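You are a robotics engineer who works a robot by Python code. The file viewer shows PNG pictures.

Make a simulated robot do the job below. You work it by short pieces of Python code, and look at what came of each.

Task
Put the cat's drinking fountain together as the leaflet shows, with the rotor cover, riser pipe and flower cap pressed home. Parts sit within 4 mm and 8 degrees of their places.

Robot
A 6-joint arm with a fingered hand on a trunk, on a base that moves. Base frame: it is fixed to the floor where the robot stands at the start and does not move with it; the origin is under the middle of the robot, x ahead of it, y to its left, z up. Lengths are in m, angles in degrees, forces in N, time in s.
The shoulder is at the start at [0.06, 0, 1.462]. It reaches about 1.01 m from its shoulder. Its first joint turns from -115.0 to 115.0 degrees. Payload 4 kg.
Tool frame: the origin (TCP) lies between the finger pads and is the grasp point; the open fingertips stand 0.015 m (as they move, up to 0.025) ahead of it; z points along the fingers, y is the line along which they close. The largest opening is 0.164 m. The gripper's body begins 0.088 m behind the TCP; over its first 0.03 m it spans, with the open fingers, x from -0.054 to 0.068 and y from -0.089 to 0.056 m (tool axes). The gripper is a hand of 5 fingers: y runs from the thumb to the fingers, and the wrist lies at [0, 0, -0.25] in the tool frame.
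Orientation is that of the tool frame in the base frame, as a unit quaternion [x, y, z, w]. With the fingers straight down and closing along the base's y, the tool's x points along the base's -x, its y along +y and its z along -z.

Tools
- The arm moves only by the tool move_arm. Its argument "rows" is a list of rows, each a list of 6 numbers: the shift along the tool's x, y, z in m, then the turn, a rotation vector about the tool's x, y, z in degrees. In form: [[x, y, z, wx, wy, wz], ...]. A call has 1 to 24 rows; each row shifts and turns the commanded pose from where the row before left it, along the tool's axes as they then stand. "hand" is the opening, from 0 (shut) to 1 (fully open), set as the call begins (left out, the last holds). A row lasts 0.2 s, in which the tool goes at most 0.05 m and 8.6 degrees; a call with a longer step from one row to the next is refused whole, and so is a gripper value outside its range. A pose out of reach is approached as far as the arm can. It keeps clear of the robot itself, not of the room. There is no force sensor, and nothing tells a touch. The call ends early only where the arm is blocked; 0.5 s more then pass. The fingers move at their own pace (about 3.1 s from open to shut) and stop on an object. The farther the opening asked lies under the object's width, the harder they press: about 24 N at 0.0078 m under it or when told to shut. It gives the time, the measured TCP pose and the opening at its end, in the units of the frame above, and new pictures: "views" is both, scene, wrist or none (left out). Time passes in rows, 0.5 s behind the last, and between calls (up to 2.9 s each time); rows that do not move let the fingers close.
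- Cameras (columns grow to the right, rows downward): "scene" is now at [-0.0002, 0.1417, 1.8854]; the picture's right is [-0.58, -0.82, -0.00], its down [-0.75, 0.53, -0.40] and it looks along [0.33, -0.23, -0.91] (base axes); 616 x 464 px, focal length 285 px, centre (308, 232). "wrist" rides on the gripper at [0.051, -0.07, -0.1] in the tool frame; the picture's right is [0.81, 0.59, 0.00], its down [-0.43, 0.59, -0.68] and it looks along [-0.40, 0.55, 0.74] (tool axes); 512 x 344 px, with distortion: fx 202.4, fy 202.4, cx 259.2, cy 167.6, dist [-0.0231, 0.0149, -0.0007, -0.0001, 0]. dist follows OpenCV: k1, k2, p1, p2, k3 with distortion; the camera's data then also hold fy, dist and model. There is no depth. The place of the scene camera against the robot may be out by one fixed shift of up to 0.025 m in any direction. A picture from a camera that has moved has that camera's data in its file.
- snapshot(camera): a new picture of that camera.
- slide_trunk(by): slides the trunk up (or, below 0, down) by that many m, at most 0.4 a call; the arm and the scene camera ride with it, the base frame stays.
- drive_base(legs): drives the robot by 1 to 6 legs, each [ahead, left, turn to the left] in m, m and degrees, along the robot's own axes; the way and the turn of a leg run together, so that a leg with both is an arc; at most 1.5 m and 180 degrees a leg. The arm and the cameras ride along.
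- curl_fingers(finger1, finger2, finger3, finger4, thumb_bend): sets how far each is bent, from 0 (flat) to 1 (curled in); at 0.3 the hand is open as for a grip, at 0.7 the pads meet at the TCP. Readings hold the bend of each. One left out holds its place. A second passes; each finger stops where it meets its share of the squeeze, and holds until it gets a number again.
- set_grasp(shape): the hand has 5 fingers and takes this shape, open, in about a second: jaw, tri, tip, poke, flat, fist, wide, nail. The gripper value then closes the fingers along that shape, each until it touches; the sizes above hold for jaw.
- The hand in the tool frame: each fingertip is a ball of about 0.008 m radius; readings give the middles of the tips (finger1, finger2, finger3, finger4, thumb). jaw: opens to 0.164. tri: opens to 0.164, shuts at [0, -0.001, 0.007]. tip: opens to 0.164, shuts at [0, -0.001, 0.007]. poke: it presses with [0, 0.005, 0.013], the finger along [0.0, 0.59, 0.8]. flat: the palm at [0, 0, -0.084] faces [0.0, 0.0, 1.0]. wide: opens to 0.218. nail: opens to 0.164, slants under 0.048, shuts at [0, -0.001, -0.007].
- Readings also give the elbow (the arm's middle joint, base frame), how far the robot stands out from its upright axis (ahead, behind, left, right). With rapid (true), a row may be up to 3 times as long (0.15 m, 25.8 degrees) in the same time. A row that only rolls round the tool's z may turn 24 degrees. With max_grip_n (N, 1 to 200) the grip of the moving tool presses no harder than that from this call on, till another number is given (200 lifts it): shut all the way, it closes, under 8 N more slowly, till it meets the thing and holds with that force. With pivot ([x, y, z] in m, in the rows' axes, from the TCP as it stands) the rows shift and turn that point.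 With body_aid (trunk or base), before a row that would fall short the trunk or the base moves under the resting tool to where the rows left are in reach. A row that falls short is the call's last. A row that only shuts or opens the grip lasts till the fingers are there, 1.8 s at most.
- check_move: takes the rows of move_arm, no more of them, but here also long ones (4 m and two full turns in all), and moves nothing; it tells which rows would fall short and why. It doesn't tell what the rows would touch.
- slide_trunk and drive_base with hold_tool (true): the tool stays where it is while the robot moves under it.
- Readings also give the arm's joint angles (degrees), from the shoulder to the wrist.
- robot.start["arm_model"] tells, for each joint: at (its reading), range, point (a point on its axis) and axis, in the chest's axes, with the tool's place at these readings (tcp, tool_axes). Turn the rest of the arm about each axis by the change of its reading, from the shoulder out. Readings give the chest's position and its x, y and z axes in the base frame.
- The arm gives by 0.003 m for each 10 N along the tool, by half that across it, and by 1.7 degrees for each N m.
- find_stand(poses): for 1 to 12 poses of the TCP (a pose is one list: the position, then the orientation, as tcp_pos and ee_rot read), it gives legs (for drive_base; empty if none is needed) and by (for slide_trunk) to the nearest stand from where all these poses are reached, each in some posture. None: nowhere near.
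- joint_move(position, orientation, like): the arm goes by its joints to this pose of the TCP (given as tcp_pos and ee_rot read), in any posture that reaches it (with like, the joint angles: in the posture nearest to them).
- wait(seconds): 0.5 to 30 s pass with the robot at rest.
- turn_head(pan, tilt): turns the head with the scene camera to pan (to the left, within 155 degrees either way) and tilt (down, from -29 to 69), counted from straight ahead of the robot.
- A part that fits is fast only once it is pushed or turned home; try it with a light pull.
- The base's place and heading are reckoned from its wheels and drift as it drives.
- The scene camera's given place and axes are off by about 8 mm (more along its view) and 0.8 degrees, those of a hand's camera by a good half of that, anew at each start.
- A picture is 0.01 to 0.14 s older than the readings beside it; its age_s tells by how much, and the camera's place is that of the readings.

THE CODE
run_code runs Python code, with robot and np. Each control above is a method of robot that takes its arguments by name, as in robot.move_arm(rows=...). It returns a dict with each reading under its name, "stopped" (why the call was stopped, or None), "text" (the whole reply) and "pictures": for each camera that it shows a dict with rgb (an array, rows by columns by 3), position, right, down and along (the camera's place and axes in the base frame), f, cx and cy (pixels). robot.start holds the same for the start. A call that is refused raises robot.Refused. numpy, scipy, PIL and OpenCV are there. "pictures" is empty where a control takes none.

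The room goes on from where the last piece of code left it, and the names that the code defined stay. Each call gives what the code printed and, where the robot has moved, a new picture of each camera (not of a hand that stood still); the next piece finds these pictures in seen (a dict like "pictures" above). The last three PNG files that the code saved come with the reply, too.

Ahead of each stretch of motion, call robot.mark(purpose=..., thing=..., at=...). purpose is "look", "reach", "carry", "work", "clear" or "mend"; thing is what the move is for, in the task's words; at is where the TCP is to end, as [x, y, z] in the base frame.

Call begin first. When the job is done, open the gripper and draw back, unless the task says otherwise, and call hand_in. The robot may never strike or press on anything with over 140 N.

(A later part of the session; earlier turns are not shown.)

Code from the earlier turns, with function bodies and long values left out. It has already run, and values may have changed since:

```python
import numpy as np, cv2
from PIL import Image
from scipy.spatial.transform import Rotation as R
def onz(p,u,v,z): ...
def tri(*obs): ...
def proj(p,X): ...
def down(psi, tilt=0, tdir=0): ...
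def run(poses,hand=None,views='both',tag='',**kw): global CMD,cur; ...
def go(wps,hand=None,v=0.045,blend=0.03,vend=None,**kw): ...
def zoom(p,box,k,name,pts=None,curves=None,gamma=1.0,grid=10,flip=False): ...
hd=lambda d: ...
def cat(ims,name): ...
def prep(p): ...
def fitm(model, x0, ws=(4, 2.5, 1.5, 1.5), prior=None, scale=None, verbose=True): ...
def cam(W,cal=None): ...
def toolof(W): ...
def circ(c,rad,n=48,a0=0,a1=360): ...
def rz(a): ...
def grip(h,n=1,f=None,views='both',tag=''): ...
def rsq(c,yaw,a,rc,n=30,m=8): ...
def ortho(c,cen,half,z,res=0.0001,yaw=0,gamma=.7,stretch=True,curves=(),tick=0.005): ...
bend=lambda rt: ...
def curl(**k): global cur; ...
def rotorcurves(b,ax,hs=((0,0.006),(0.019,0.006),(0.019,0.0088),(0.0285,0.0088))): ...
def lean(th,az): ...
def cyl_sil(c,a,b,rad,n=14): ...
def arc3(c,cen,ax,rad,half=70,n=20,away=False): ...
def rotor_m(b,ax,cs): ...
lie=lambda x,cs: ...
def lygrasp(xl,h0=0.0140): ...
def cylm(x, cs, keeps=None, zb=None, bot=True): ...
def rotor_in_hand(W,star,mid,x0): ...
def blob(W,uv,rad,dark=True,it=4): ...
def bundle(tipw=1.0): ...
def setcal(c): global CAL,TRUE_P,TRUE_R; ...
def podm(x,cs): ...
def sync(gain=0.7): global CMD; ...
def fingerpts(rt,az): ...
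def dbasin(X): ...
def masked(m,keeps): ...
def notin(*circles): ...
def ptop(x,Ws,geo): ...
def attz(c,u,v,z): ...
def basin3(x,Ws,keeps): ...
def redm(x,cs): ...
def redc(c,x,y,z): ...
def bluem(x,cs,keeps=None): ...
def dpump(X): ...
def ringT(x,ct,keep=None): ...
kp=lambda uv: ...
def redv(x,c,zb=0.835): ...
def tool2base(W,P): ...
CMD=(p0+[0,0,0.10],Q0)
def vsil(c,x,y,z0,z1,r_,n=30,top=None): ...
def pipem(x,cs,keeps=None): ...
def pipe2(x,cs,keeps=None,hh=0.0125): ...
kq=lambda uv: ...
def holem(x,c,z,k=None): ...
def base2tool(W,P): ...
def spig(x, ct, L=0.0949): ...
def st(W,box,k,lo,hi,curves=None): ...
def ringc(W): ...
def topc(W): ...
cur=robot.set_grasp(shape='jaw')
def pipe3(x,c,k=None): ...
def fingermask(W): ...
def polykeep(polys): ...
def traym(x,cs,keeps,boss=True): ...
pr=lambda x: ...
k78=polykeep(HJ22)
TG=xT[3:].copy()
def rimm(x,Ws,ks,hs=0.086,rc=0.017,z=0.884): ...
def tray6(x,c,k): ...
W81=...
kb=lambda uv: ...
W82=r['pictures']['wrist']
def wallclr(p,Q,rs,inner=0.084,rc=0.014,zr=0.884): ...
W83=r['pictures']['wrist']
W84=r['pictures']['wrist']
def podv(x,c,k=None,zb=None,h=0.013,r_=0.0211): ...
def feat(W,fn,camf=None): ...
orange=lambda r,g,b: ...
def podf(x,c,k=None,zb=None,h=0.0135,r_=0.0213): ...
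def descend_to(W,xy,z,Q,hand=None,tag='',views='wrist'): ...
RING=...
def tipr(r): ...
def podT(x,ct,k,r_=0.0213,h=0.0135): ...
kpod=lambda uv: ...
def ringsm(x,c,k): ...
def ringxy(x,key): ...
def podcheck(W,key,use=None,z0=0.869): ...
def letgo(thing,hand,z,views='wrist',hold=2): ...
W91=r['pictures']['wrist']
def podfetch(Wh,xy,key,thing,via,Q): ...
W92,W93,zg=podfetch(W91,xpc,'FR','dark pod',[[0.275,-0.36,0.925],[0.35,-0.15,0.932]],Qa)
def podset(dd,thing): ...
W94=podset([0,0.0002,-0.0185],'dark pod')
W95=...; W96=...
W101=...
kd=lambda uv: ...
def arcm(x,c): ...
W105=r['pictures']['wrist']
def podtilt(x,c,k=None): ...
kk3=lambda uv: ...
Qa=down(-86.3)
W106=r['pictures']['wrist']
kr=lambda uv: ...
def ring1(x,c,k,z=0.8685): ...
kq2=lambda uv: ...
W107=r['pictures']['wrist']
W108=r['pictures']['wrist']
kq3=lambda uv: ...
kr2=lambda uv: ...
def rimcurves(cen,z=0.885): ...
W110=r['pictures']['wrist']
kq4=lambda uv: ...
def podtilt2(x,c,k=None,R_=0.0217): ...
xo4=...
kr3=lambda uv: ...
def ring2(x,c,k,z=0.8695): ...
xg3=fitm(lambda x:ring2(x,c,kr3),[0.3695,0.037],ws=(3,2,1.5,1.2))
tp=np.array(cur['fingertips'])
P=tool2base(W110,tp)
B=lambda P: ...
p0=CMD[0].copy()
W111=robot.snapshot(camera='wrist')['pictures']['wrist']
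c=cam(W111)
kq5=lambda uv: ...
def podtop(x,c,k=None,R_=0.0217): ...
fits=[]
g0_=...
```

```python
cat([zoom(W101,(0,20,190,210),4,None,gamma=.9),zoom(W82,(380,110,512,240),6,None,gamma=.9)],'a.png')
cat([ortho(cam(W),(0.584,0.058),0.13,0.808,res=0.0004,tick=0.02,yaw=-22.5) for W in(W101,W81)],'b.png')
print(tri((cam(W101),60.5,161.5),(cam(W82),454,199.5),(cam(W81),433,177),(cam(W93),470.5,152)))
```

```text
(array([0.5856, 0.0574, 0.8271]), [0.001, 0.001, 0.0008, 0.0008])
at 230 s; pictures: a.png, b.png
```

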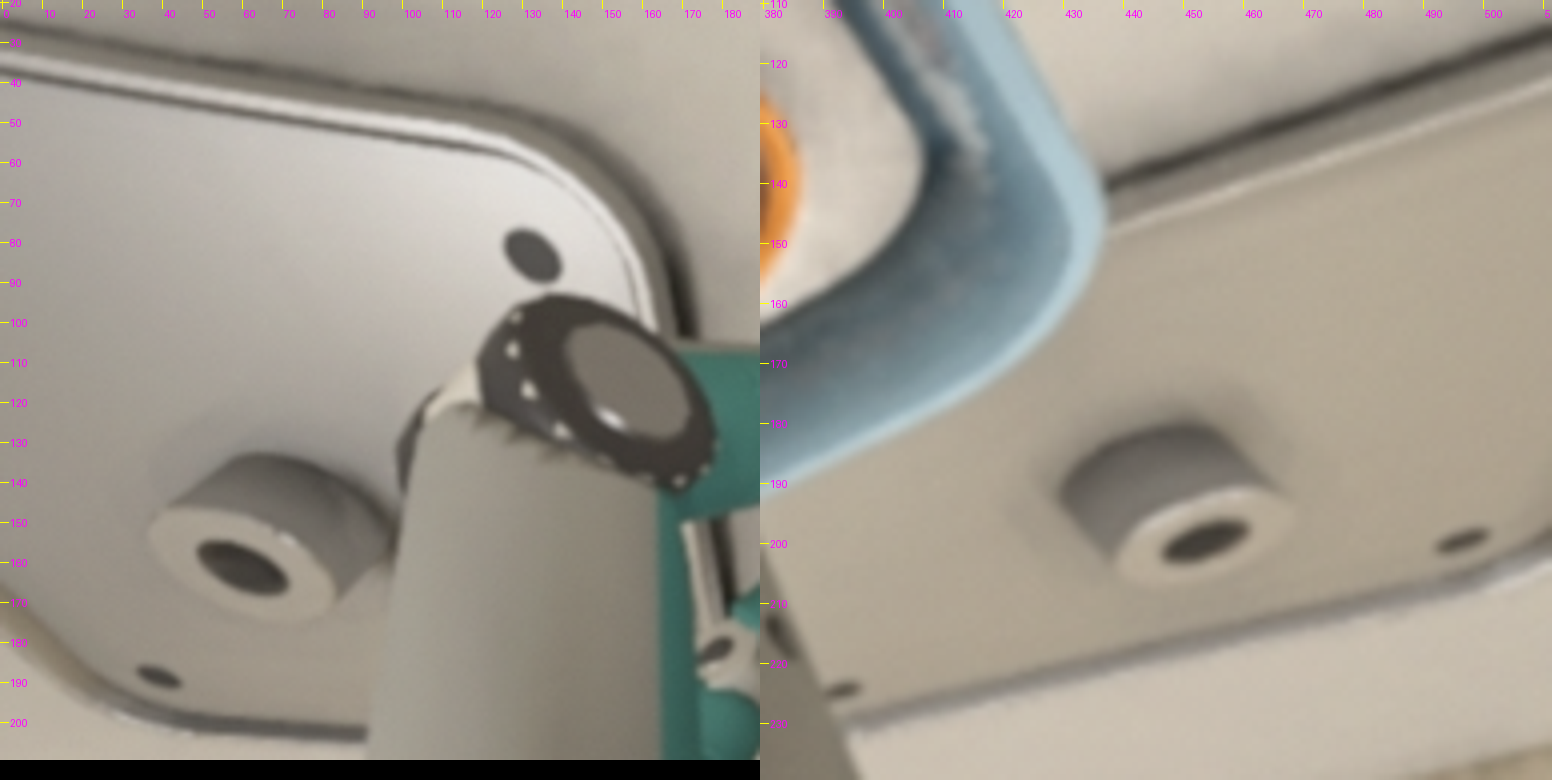

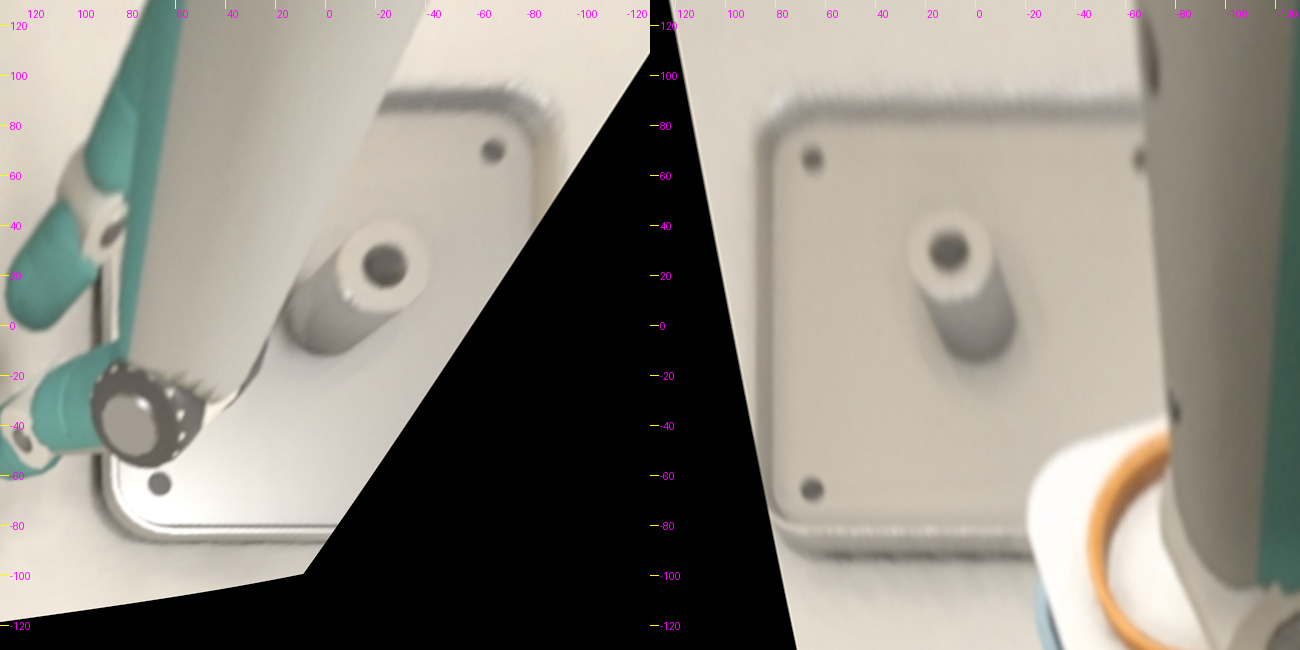

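```python
Qa=down(-123)
robot.mark(purpose='reach',thing='lid',at=[0.5853,0.0578,0.824])
r=go([(np.array([0.3675,0.0335,0.935]),CMD[1]),(np.array([0.45,0.048,0.94]),down(-98)),(np.array([0.584,0.0578,0.905]),Qa),(np.array([0.584,0.0578,0.862]),Qa)],hand=0.32,v=0.042,blend=0.03,vend=0.012,views='both',tag='lid hover')
W112=r['pictures']['wrist'];S16=r['pictures']['scene'];print(toolof(W112)[0],r['fingertips'])
Image.fromarray(W112['rgb']).resize((1024,688),Image.BICUBIC).save('a.png')
zoom(S16,(275,280,345,335),12,'b.png',gamma=.9)
```

```text
t 232.3 tcp [0.5858 0.0576 0.8622] err mm [ 1.8 -0.2  0.2] rot err [-0.3 -0.   0.1] w 0.0539 j [-15.8, 72.0, 0.0, 84.7, -0.5, 23.3, 49.0] chest z 1.3968 stopped None
[0.5857 0.0576 0.8624] [[0.032, -0.0096, 0.0065], [0.0197, 0.0279, 0.0074], [-0.0195, 0.0276, 0.0061], [-0.0316, -0.0104, 0.0061], [-0.0003, -0.034, 0.0056]]
at 232 s; pictures: scene, wrist, a.png, b.png
```

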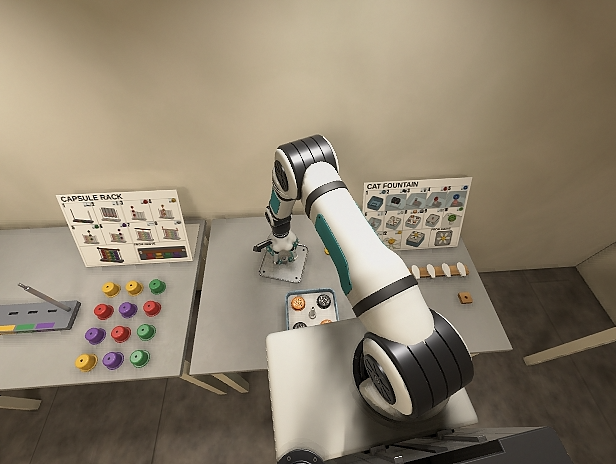

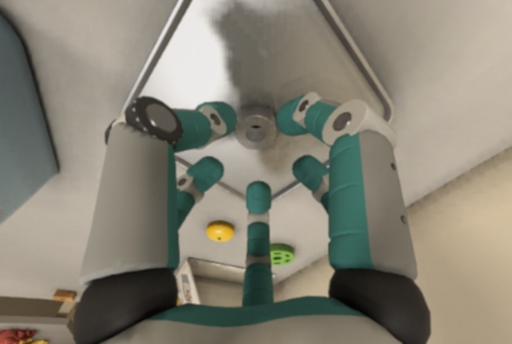

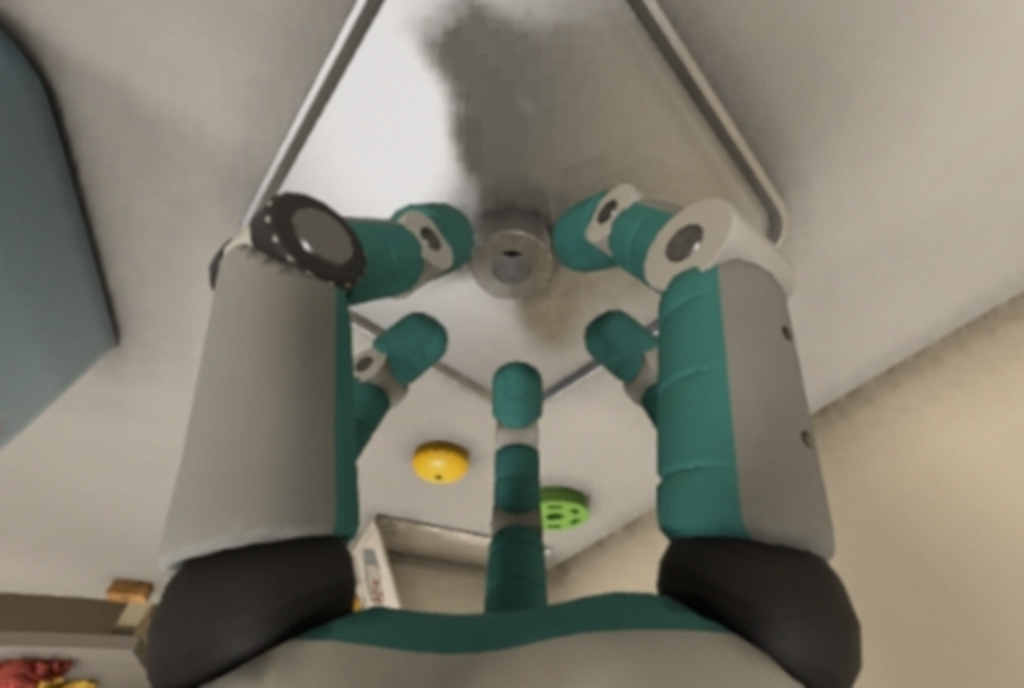

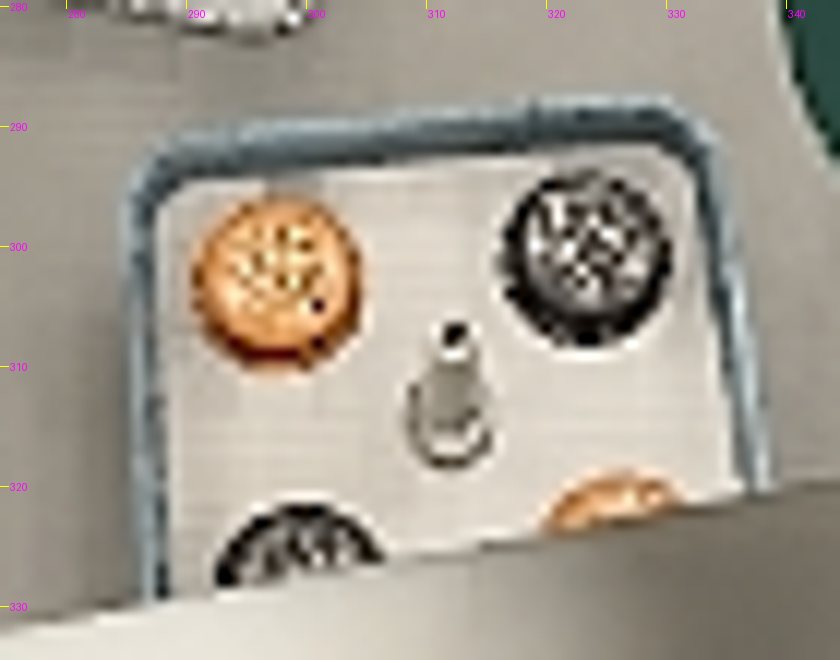

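```python
ims=[]
for W,key in((W105,'NL'),(W108,'NL'),(W110,'NL'),(W95,'FR'),(W106,'FR')):
    ims.append(ortho(cam(W),RING[key][:2],0.033,0.8825,res=0.00018,yaw=-5.4,tick=0.01,gamma=.5,curves=[circ(RING[key]+[0,0,0.8825],0.0215)]))
cat(ims,'a.png')
c=cam(W112)
HJ32=[[(122,110),(140,95),(168,104),(200,100),(238,108),(238,136),(180,152),(178,180),(198,154),(224,156),(224,180),(182,225),(180,344),(70,344),(82,275),(103,130)],[(276,106),(310,90),(330,100),(362,98),(398,135),(418,275),(440,344),(325,344),(326,210),(291,175),(294,153),(328,156),(328,147),(276,132)],[(243,179),(272,179),(275,344),(242,344)]]
k32=polykeep(HJ32)
def lidm(x,c,k):
    cx,cy,yaw,hs,hi,zl,rb_,rh,zb=x;a=hd(c['position']-[cx,cy,0])
    return [(c,rsq([cx,cy,0.808],yaw,hi,0.014),None,k),(c,circ([cx,cy,zb],rb_,24,a+95,a+265),None,k),(c,circ([cx,cy,zb],rh,30),None,k),(c,circ([cx,cy,0.808],rb_,16,a-55,a+55),None,k)]
x0=np.array([0.5850,0.0575,-22.5,0.088,0.082,0.813,0.0155,0.0075,0.826])
xL=fitm(lambda x:lidm(x,c,k32),x0,ws=(3,2,1.5),prior=lambda x:np.array([x[3]-x0[3],x[5]-x0[5]])*1000)
cat([zoom(W112,(110,0,410,215),4,None,gamma=1,curves=[proj(c,P) for _,P,_,_ in lidm(xL,c,None)])],'b.png')
ortho(c,xL[:2],0.10,0.812,res=0.00022,yaw=-22.5,tick=0.01).save('c.png')
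```

```text
fit [  0.5836   0.0575 -22.749    0.088    0.0823   0.813    0.0161   0.008
   0.828 ] n 115 med res px 0.12
at 232 s; pictures: a.png, b.png, c.png
```

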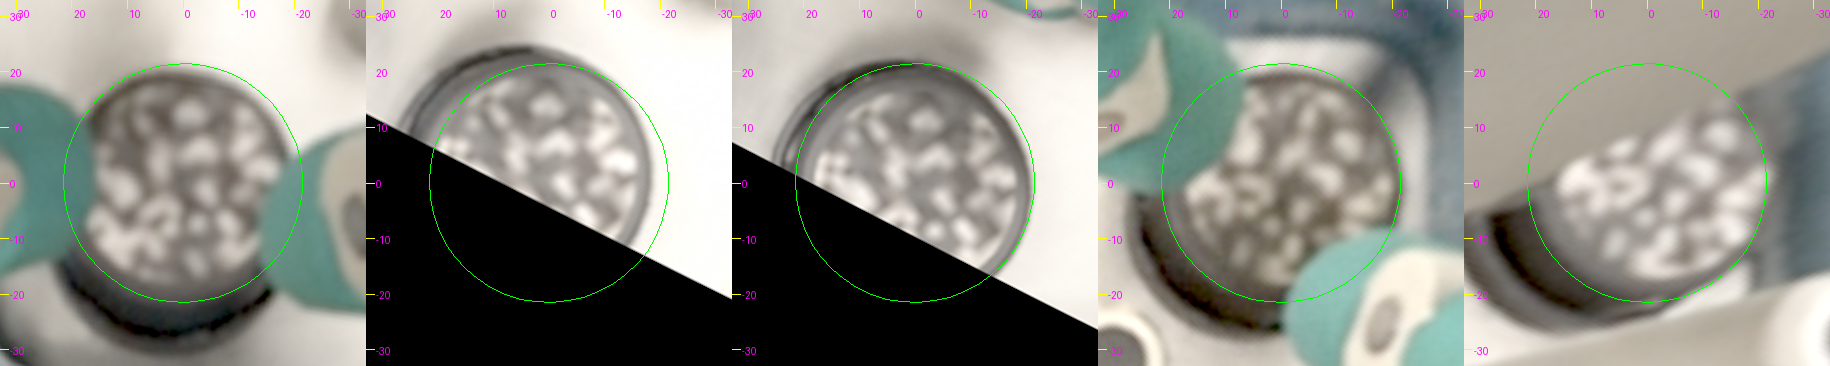

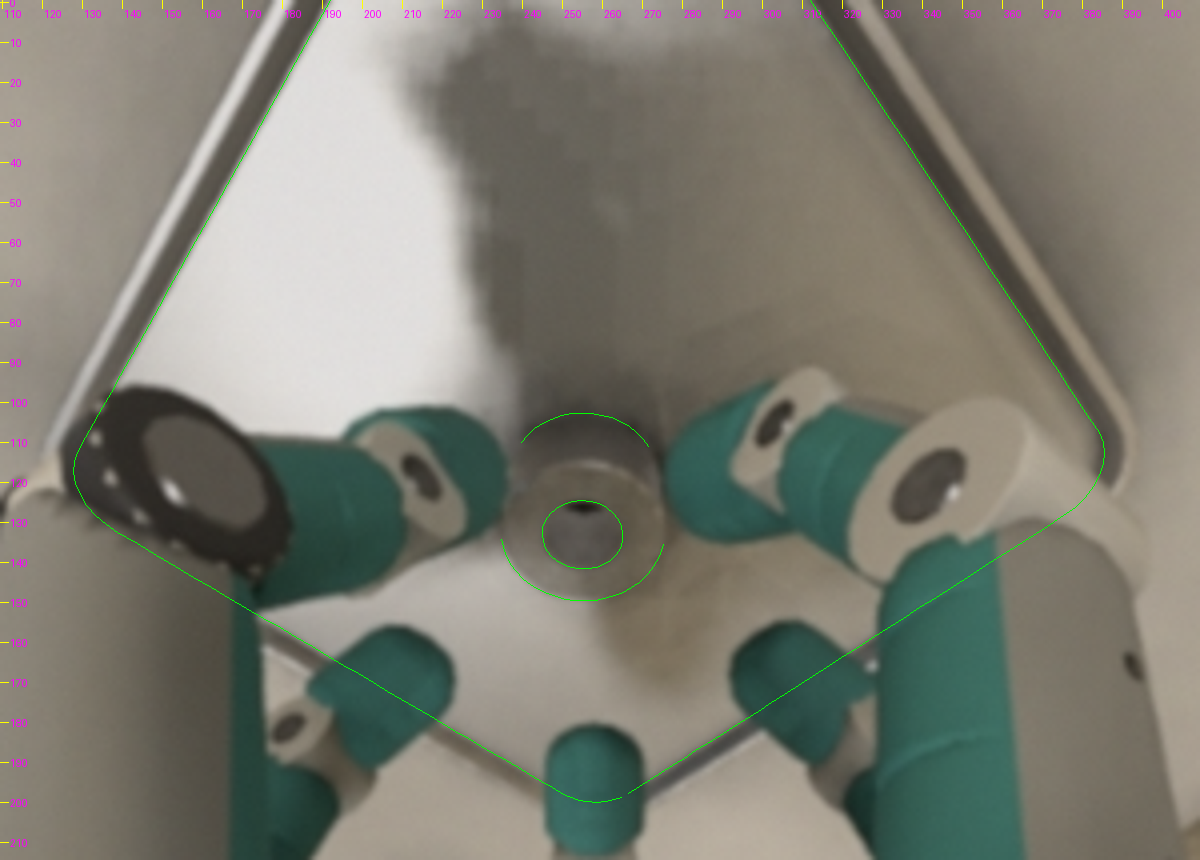

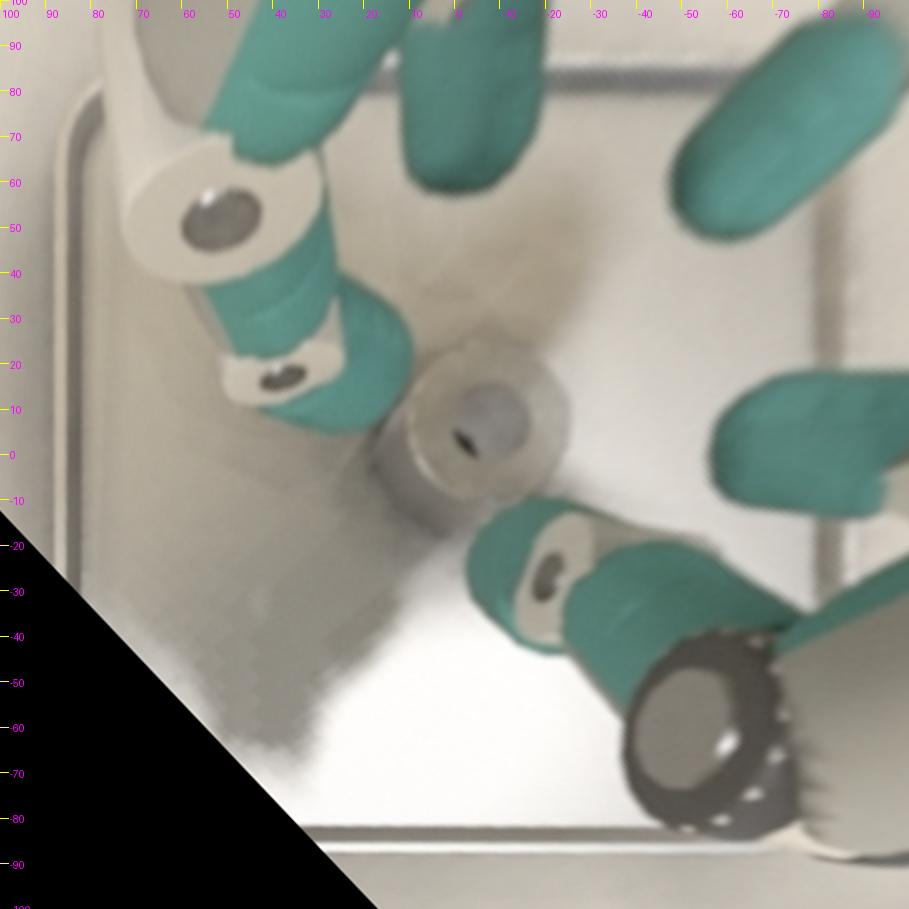

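```python
r=descend_to(W112,xL[:2],0.8255,Qa,hand=0.26,tag='lid down');W113=r['pictures']['wrist'];c=cam(W113)
LG=xL[3:].copy()
x=fitm(lambda x:lidm(np.r_[x,LG],c,k78)[:1],xL[:3],ws=(3,2,1.5));o=base2tool(W113,[x[0],x[1],0.82]);print(o*1000)
if np.hypot(o[0],o[1])<0.0025:
    r=grip(0.125,2,18,views='wrist',tag='grip lid');W114=r['pictures']['wrist'];c=cam(W114)
    HJ13=[[(152,122),(178,112),(205,124),(230,116),(254,126),(254,155),(238,178),(185,230),(182,344),(70,344),(88,275),(134,138)],[(260,121),(288,108),(304,114),(340,113),(346,138),(372,140),(412,270),(440,344),(325,344),(318,220),(274,175),(260,150)],[(240,168),(275,168),(275,344),(242,344)]]
    k13=polykeep(HJ13)
    xL2=fitm(lambda x:lidm(np.r_[x,LG],c,k13)[:1],x,ws=(3,2,1.5));print(base2tool(W114,[xL2[0],xL2[1],0.803])*1000,toolof(W114)[0])
    zoom(W114,(80,0,440,250),3,'a.png',gamma=1,curves=[proj(c,P) for _,P,_,_ in lidm(np.r_[xL2,LG],c,None)])
```

```text
t 233.6 tcp [0.5822 0.0558 0.8258] err mm [ 0.3 -1.9  0.6] rot err [-0.3 -0.2  0.2] w 0.0442 j [-15.8, 77.2, 0.0, 80.7, -0.5, 22.0, 49.0] chest z 1.3968 stopped None
fit [  0.5838   0.0557 -22.7019] n 74 med res px 0.09
[0.8963 0.4557 5.9796]
t 235.6 tcp [0.5833 0.0578 0.8272] err mm [1.4 0.1 2. ] rot err [-0.3 -0.2  0.2] w 0.0277 j [-15.9, 77.1, 0.0, 80.8, -0.6, 22.0, 49.1] chest z 1.3967 stopped None
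bend [0.64, 0.64, 0.65, 0.64, 0.63] tips r [21.1 20.5 19.3 19.9 19.5] z [5.9 6.2 6.6 6.2 6.6]
fit [  0.582    0.0569 -22.7101] n 77 med res px 0.14
[ 0.0945 -0.398  23.659 ] [0.5823 0.0567 0.8267]
at 236 s; pictures: scene, wrist, a.png
```

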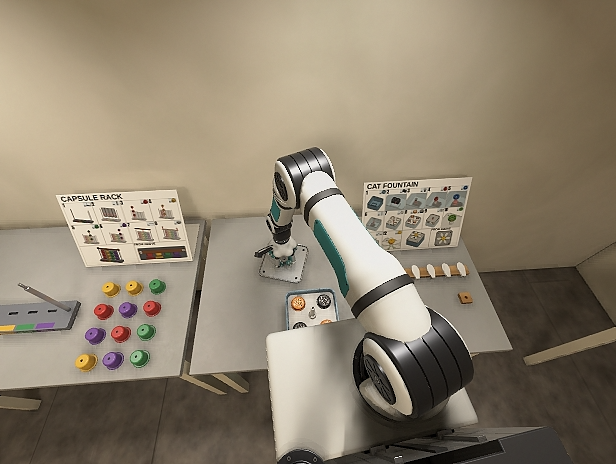

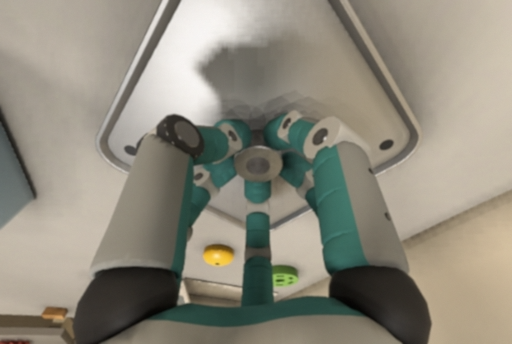

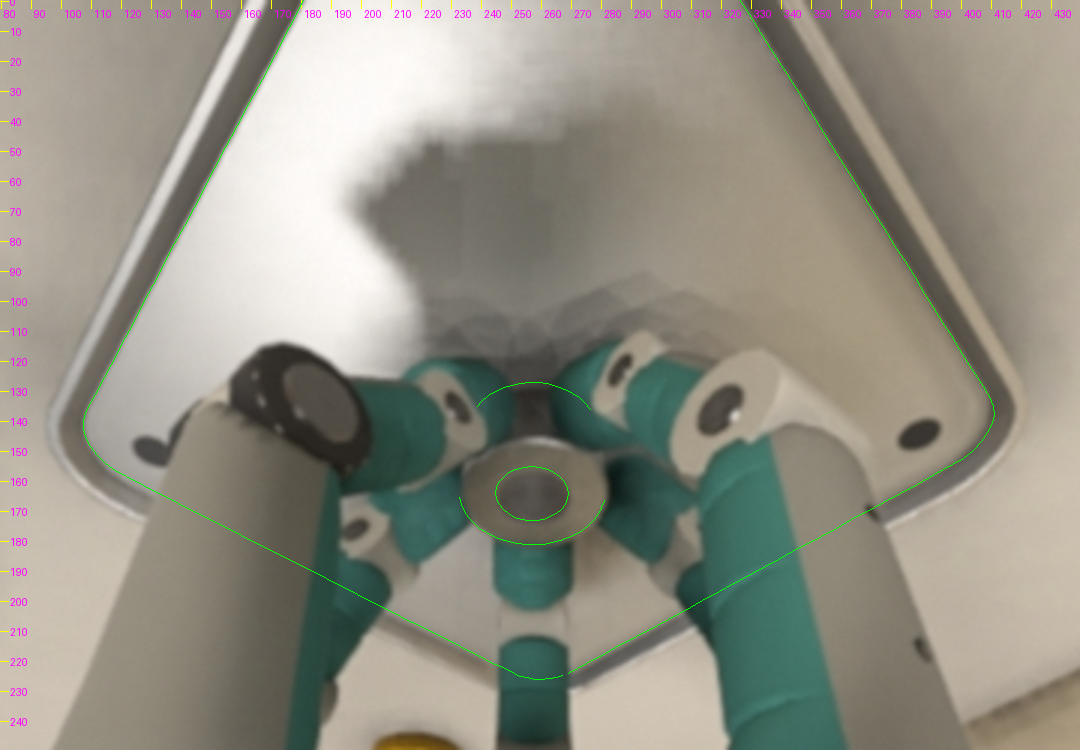

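```python
for W,uv in((W106,(88.5,160.5)),(W107,(133,186)),(W93,(255.5,86)),(W94,(255,113)),(W105,(212.5,214.5)),(W83,(259,145))):
    print(onz(cam(W),uv[0],uv[1],0.9365),toolof(W)[0]-0)
print(tri((cam(W106),88.5,160.5),(cam(W107),133,186),(cam(W93),255.5,86),(cam(W94),255,113),(cam(W105),212.5,214.5),(cam(W83),259,145)))
Qt=down(-105.6)
ph=np.array([0.3207,-0.0050,0.9365+0.012+0.0237])-Qt.apply([0.0001,-0.0004,0])-[0.0005,-0.0003,0.0005]
robot.mark(purpose='carry',thing='lid',at=[0.3207,-0.005,0.905])
r=go([(CMD[0]+[0,0,0.075],Qa),(np.array([0.48,0.033,0.985]),down(-114)),(np.array([ph[0]+0.008,ph[1],0.988]),Qt),(ph,Qt)],v=0.035,blend=0.04,vend=0.007,views='both',tag='lid over pipe')
W115=r['pictures']['wrist'];print(tipr(r),toolof(W115)[0]);c=cam(W115)
def lid6(x,c,k):
    Rr=R.from_rotvec([np.radians(x[4]),np.radians(x[5]),0])*rz(x[3]);return [(c,Rr.apply(rsq([0,0,0],0,LG[1],0.014))+x[:3],None,k)]
l114=fitm(lambda x:lid6(x,cam(W114),k13),[xL2[0],xL2[1],0.808,xL2[2],0,0],ws=(2,1.5))
l115=fitm(lambda x:lid6(x,c,k13),[0.3207,-0.005,0.9535,-5.3,0,0],ws=(3,2,1.5))
print(base2tool(W114,l114[:3])*1000,base2tool(W115,l115[:3])*1000)
Image.fromarray(W115['rgb']).resize((1024,688),Image.BICUBIC).save('a.png')
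```

```text
[ 0.3218 -0.0117  0.9365] [0.3871 0.0485 0.9128]
[ 0.3226 -0.0101  0.9365] [0.3685 0.0327 0.9019]
[ 0.3219 -0.0067  0.9365] [ 0.3609 -0.0548  0.9086]
[ 0.3228 -0.0056  0.9365] [ 0.3606 -0.0526  0.8913]
[ 0.3263 -0.0072  0.9365] [0.28   0.0452 0.9355]
[ 0.3241 -0.0076  0.9365] [ 0.3206 -0.005   0.9626]
(array([ 0.3213, -0.0046,  0.9408]), [0.0005, 0.0006, 0.0008, 0.0008, 0.0006, 0.0009])
t 239.3 tcp [ 0.3208 -0.0042  0.9732] err mm [0.2 0.7 1.5] rot err [-0.1  0.1 -0.1] w 0.0285 j [-18.4, 42.9, 0.0, 142.0, 1.1, -4.9, 32.8] chest z 1.3977 stopped None
0.02019402175868388 [ 0.3222 -0.0034  0.9732]
fit [  0.582    0.0572   0.8076 -22.6802  -1.1097   0.1777] n 79 med res px 0.11
fit [ 0.322  -0.0031  0.9548 -4.9266 -1.308  -0.0371] n 78 med res px 0.13
[ 0.3337 -0.5307 19.0977] [ 0.3485 -0.2916 18.3388]
at 239 s; pictures: scene, wrist, a.png
```

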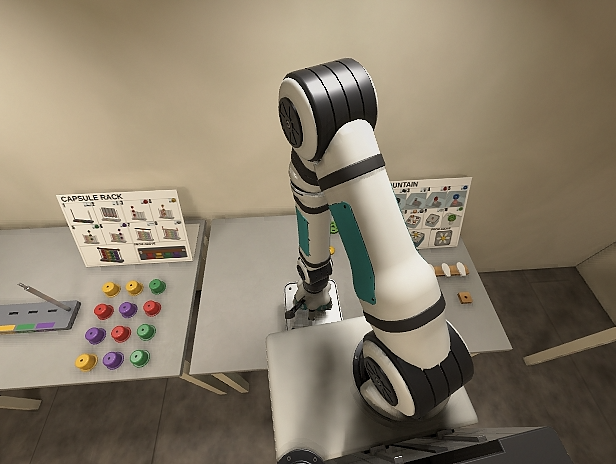

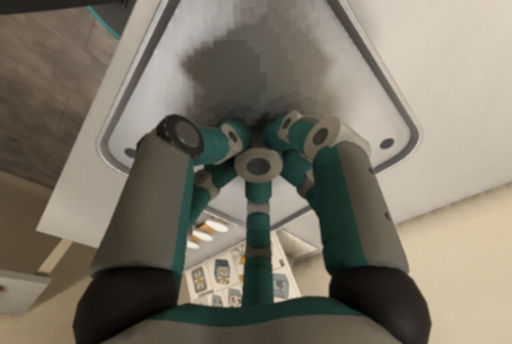

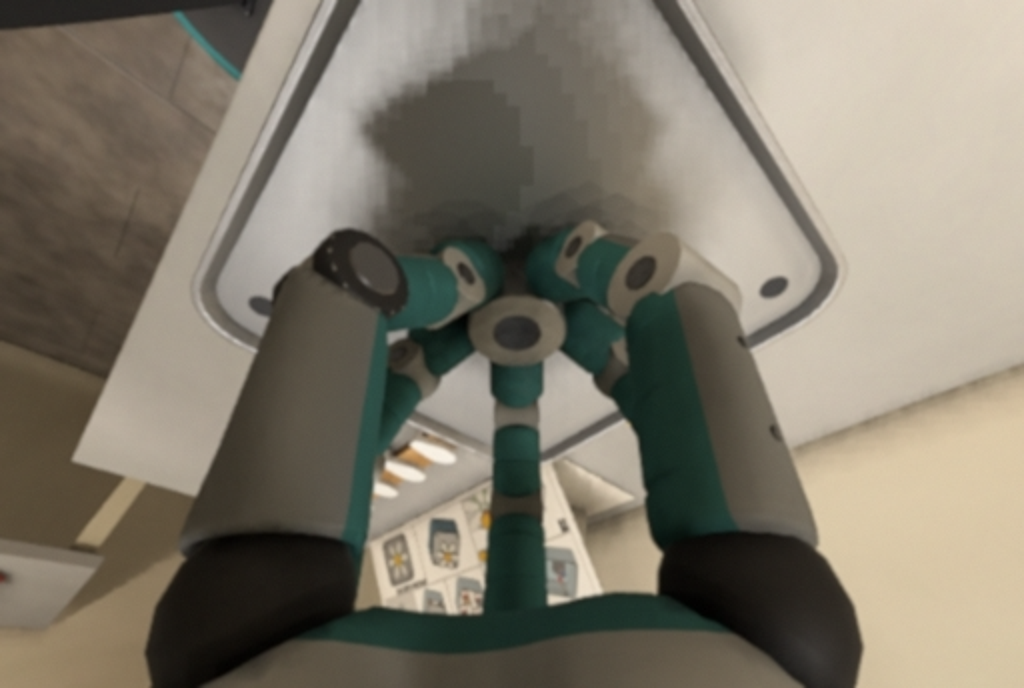

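```python
Qt=down(-105.85);p0=CMD[0]+[-0.0004,-0.001,0]
r=run([(p0+[0,0,-z],Qt) for z in (0.004,0.008,0.012,0.016,0.022,0.032,0.044,0.052)],views='wrist',tag='lid on pipe')
W116=r['pictures']['wrist'];print(tipr(r),toolof(W116)[0]);c=cam(W116)
l116=fitm(lambda x:lid6(x,c,k13),l115+[-0.001,-0.001,-0.052,-0.3,0,0],ws=(3,2,1.5));print(base2tool(W116,l116[:3])*1000)
Image.fromarray(W116['rgb']).resize((1024,688),Image.BICUBIC).save('a.png')
```

```text
t 241.4 tcp [ 0.3216 -0.0072  0.9194] err mm [ 1.4 -1.3 -0.3] rot err [-0.2  0.   0.2] w 0.0285 j [-17.8, 53.6, 0.0, 136.7, 0.5, -10.4, 33.0] chest z 1.3978 stopped None
0.020437317754214333 [ 0.3217 -0.0066  0.9189]
fit [ 0.3225 -0.0029  0.9025 -4.9839 -0.7046  1.1659] n 75 med res px 0.08
[ 3.8538 -0.2554 16.3307]
at 241 s; pictures: scene, wrist, a.png
```

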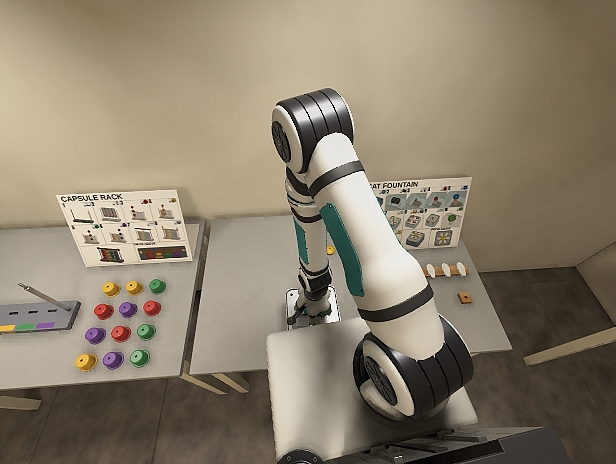

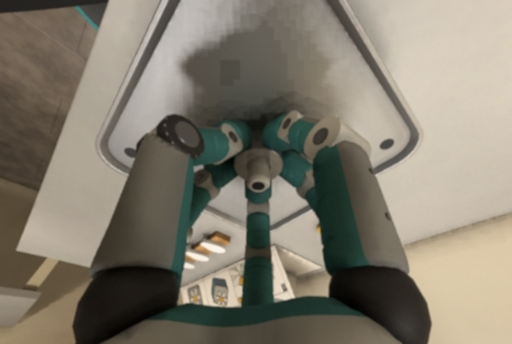

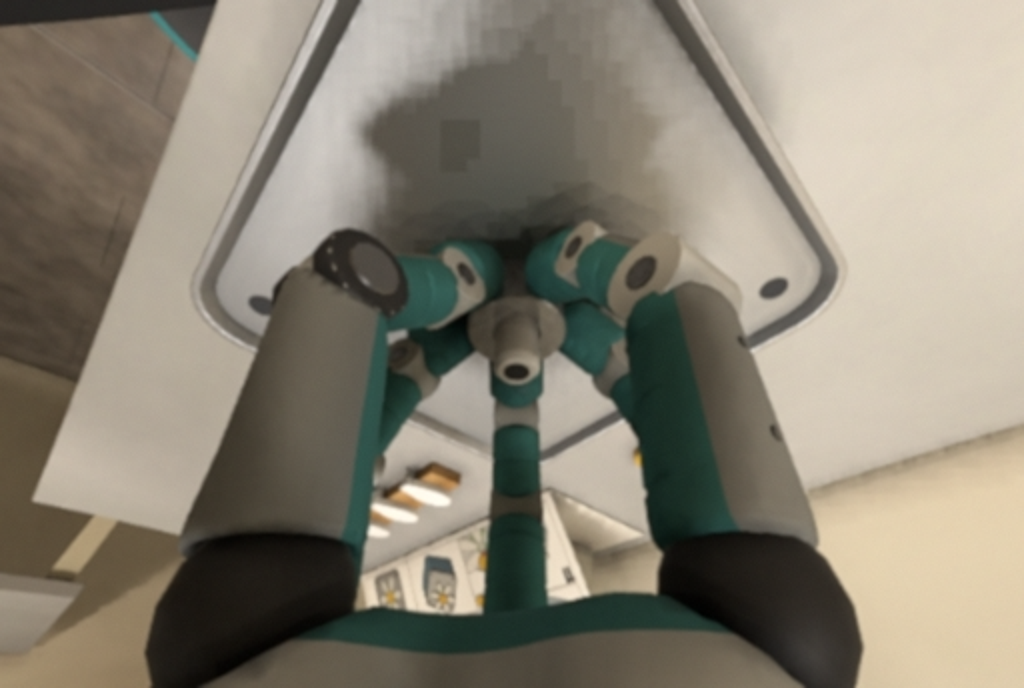

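```python
p0=CMD[0]+[-0.0003,0.0008,0]
r=run([(p0+[0,0,-z],Qt) for z in (0.005,0.009,0.012,0.0145,0.016)],views='wrist',tag='lid down on rim')
W117=r['pictures']['wrist'];print(tipr(r),toolof(W117)[0],r['fingertips']);c=cam(W117)
cat([zoom(W,(80,0,440,250),2,None,gamma=1) for W in(W116,W117)],'a.png')
S17=robot.snapshot(camera='scene')['pictures']['scene']
zoom(S17,(270,275,350,340),11,'b.png')
```

```text
t 242.8 tcp [ 0.3222 -0.0056  0.904 ] err mm [ 2.3 -0.5  0.3] rot err [-0.1 -0.2  0.2] w 0.0285 j [-18.1, 56.5, 0.0, 135.0, 0.6, -11.7, 33.1] chest z 1.3978 stopped None
0.0201957951012006 [ 0.3226 -0.0052  0.9045] [[0.019, -0.0066, 0.0046], [0.0125, 0.0173, 0.0062], [-0.012, 0.0156, 0.0055], [-0.0188, -0.006, 0.0063], [-0.0005, -0.0201, 0.0048]]
at 243 s; pictures: scene, wrist, a.png, b.png
```

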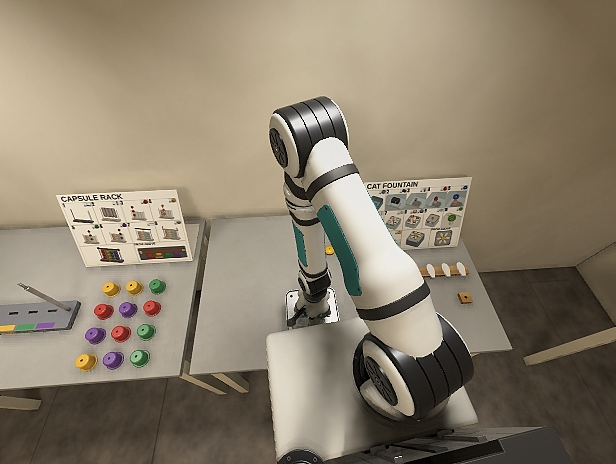

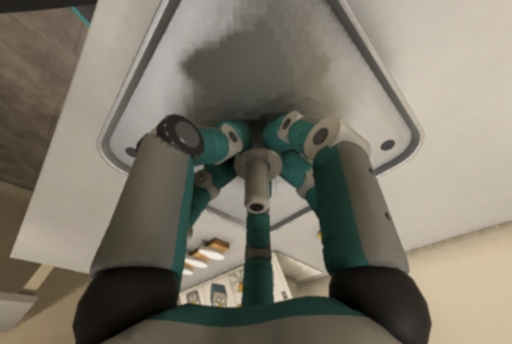

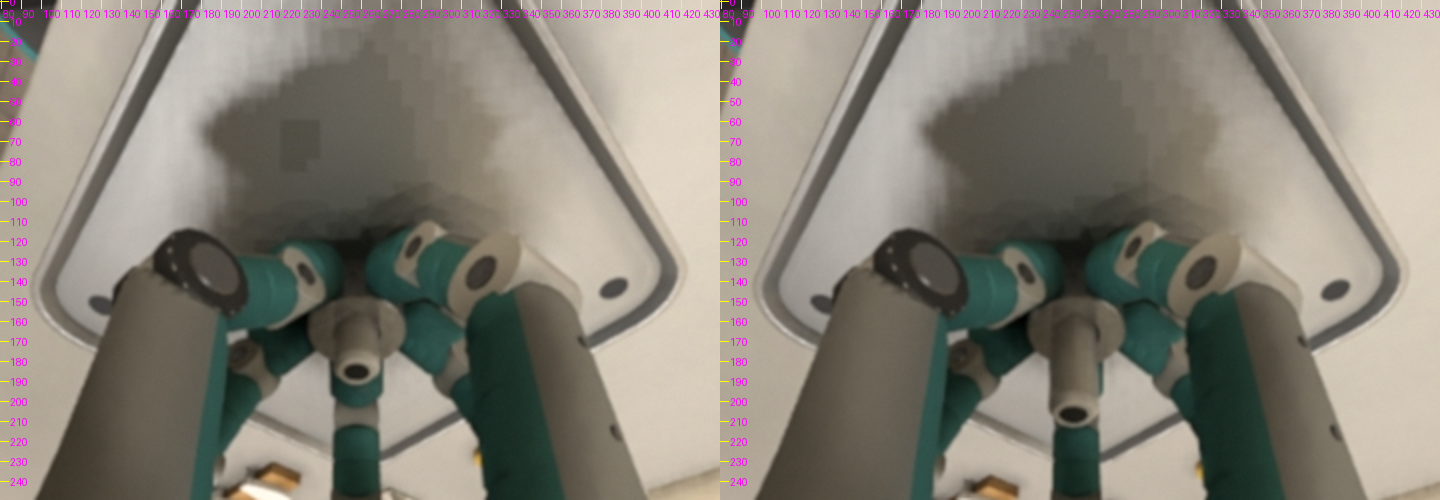

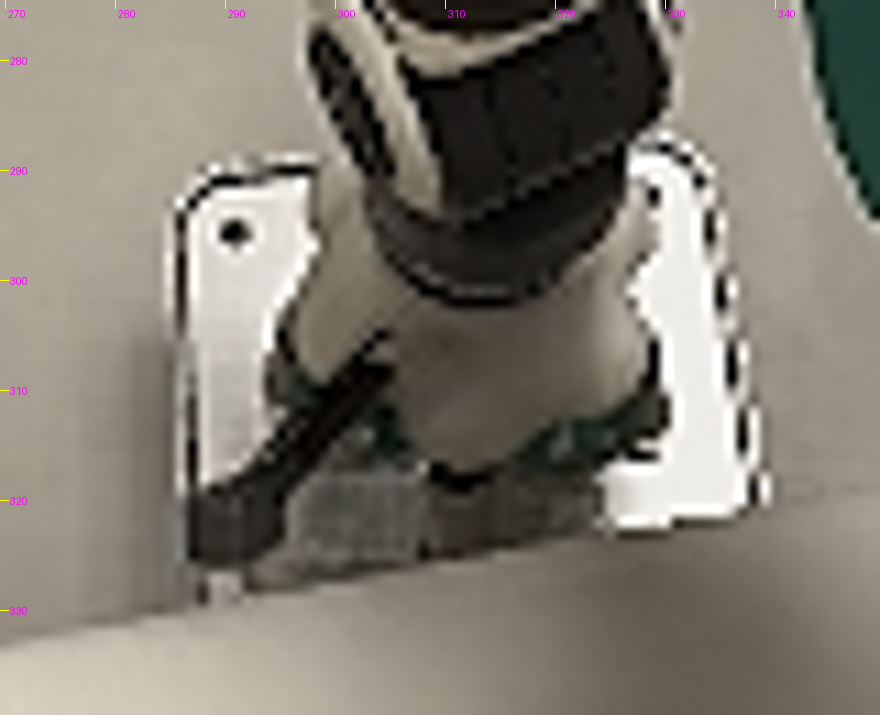

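```python
p0=CMD[0]+[-0.0005,0,0]
r=run([(p0+[0,0,-z],Qt) for z in (0.0018,0.003)],views='wrist',tag='lid seat')
W118=r['pictures']['wrist'];print(tipr(r),toolof(W118)[0],r['fingertips']);c=cam(W118)
def dots(W):
    out=[]
    for u,v in((386.5,144),(131,152)):
        a=prep(W).mean(2)[v-9:v+10,int(u)-11:int(u)+12];m=np.clip(np.median(a)*0.8-a,0,None) if u>300 else None
        if m is not None:
            Y,X=np.mgrid[v-9:v+10,int(u)-11:int(u)+12];out.append(np.round([(m*X).sum()/m.sum(),(m*Y).sum()/m.sum()],2))
    return out
for W in(W114,W115,W116,W117,W118): print(dots(W))
cat([zoom(W,(200,130,320,240),5,None,gamma=.8) for W in(W116,W117,W118)],'a.png')
```

```text
t 243.7 tcp [ 0.3219 -0.0053  0.9036] err mm [ 2.5 -0.2  2.9] rot err [-0.1 -0.2  0.2] w 0.0285 j [-18.2, 56.6, 0.0, 134.9, 0.8, -11.8, 33.0] chest z 1.3979 stopped None
0.020278092088115686 [ 0.3217 -0.0052  0.9042] [[0.019, -0.0066, 0.0046], [0.0125, 0.0173, 0.0062], [-0.012, 0.0156, 0.0055], [-0.0192, -0.0061, 0.0057], [-0.0005, -0.0201, 0.0048]]
[array([386.02, 144.46])]
[array([386.58, 143.28])]
[array([386.55, 143.78])]
[array([387.38, 144.76])]
[array([387.56, 145.16])]
at 244 s; pictures: scene, wrist, a.png
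```

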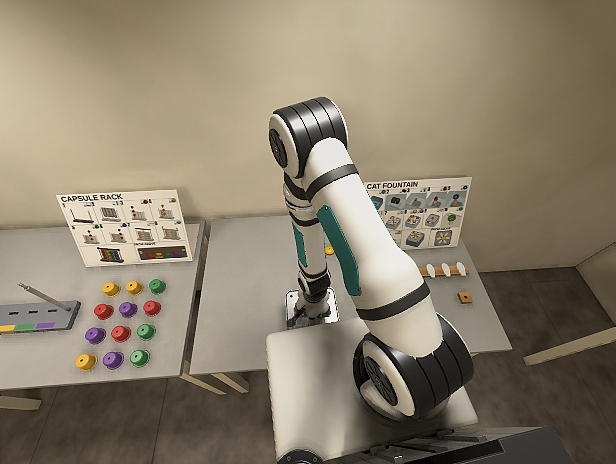

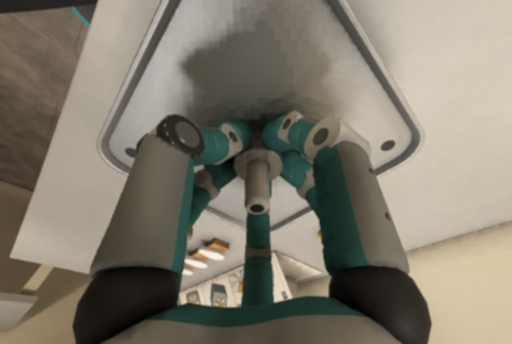

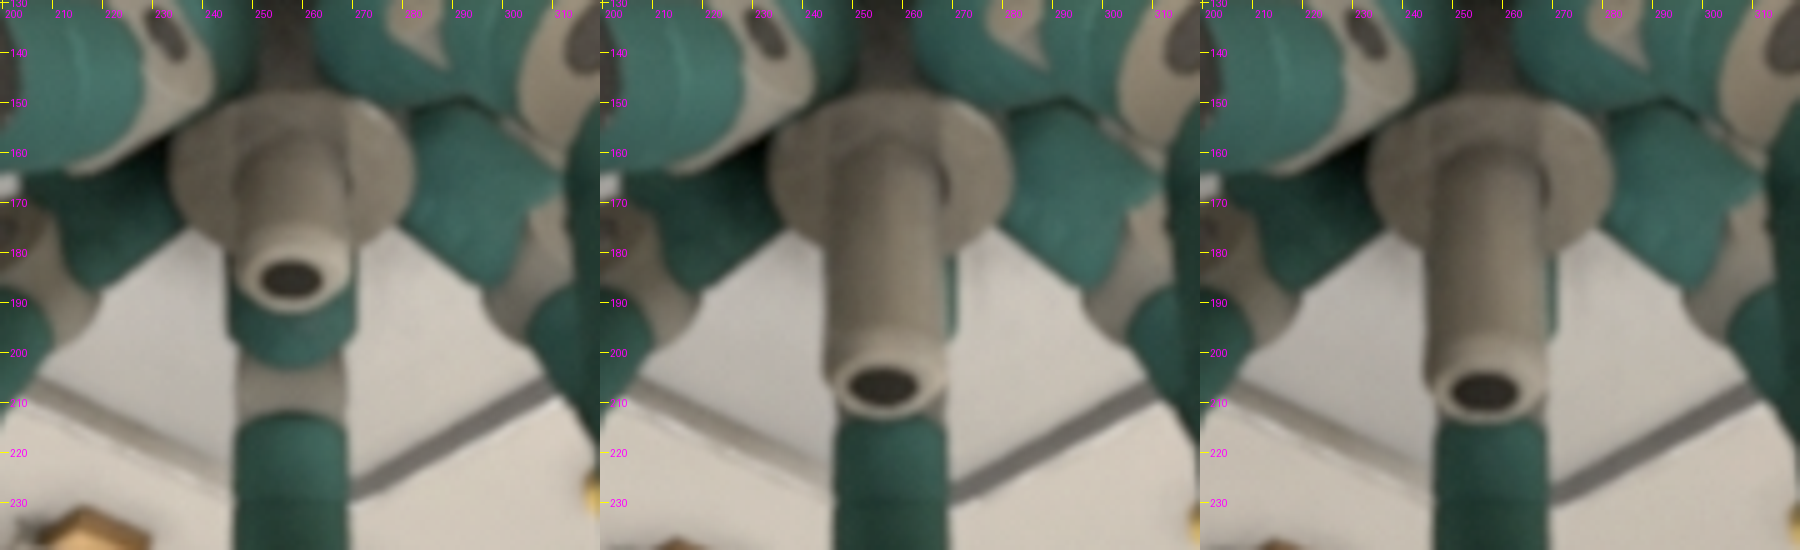

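```python
lst=[]
for i in range(6,119):
    W=globals().get('W%d'%i)
    if W is None: continue
    c=cam(W);P=np.array([[0.705,-0.178,0.813]])
    if ((P-c['position'])@c['along']>0.05).all():
        uv=proj(c,P)[0]
        if 15<uv[0]<497 and 10<uv[1]<334:
            px=W['rgb'][int(uv[1])-6:int(uv[1])+7,int(uv[0])-12:int(uv[0])+13].astype(float);gr=((px[...,1]-px[...,2]>35)&(px[...,1]>px[...,0]+10)).mean()
            if gr>0.3: lst.append((round(float(np.linalg.norm(P-c['position'])),3),i,np.round(uv).tolist(),round(gr,2)))
lst.sort();print(lst[:14])
cat([ortho(cam(globals()['W%d'%i]),(0.705,-0.178),0.045,0.813,res=0.0002,tick=0.01,gamma=.9) for _,i,_,_ in lst[:4]],'a.png')
cat([zoom(globals()['W%d'%i],(uv[0]-40,uv[1]-30,uv[0]+40,uv[1]+30),6,None) for _,i,uv,_ in lst[:3]],'b.png')
```

```text
[(0.194, 26, [489.0, 85.0], np.float64(0.98)), (0.195, 25, [493.0, 86.0], np.float64(1.0)), (0.208, 27, [459.0, 63.0], np.float64(0.76)), (0.208, 28, [459.0, 64.0], np.float64(0.77)), (0.214, 24, [447.0, 62.0], np.float64(0.72)), (0.27, 31, [457.0, 223.0], np.float64(1.0)), (0.27, 32, [457.0, 222.0], np.float64(1.0)), (0.27, 33, [456.0, 221.0], np.float64(1.0)), (0.278, 30, [447.0, 205.0], np.float64(1.0)), (0.286, 34, [433.0, 196.0], np.float64(0.84)), (0.371, 113, [278.0, 279.0], np.float64(0.72)), (0.373, 114, [277.0, 279.0], np.float64(0.72)), (0.384, 112, [274.0, 257.0], np.float64(0.68)), (0.509, 77, [480.0, 253.0], np.float64(0.98))]
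at 244 s; pictures: a.png, b.png
```

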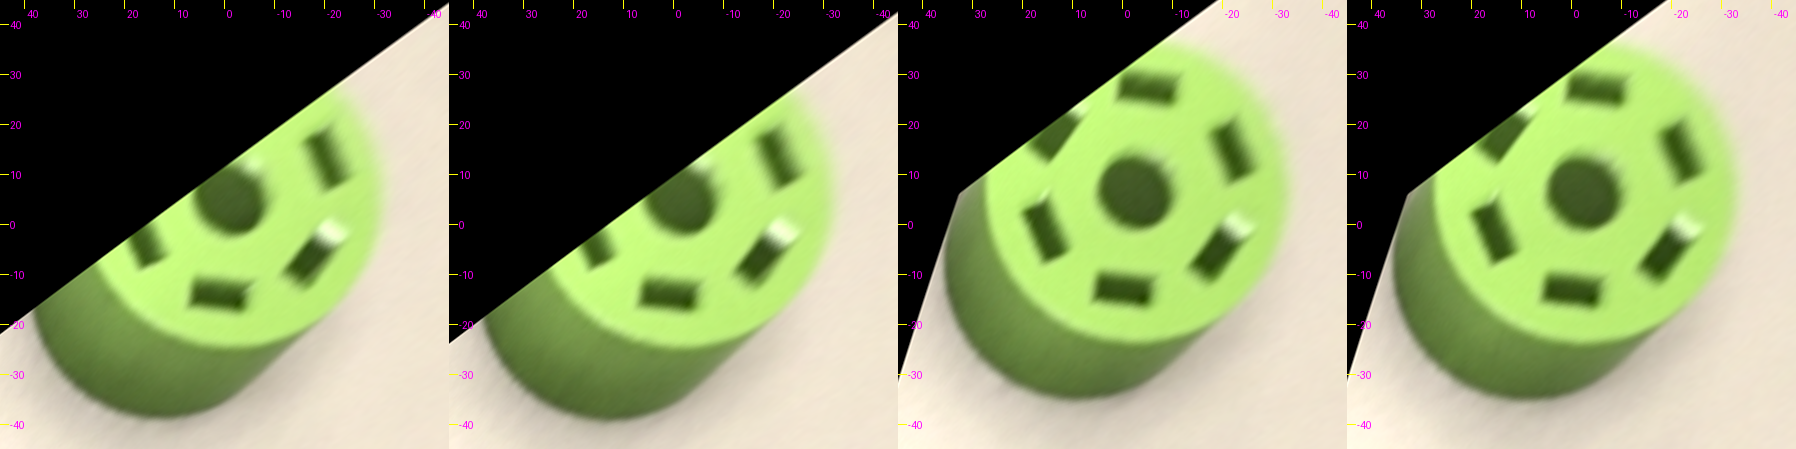

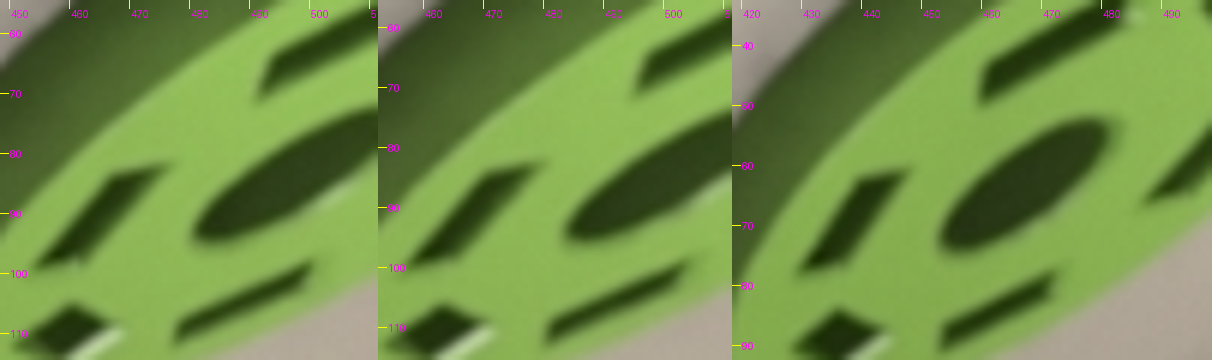

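```python
ims=[]
for W,box in((W84,(415,215,512,335)),(W96,(160,185,330,310)),(W91,(400,205,512,330))):
    ims.append(zoom(W,box,5,None,grid=0).rotate(180))
cat(ims,'a.png')
cat([Image.fromarray(globals()['W%d'%i]['rgb']).rotate(180) for i in (2,3,4)],'b.png')
```

```text
at 244 s; pictures: a.png, b.png
```

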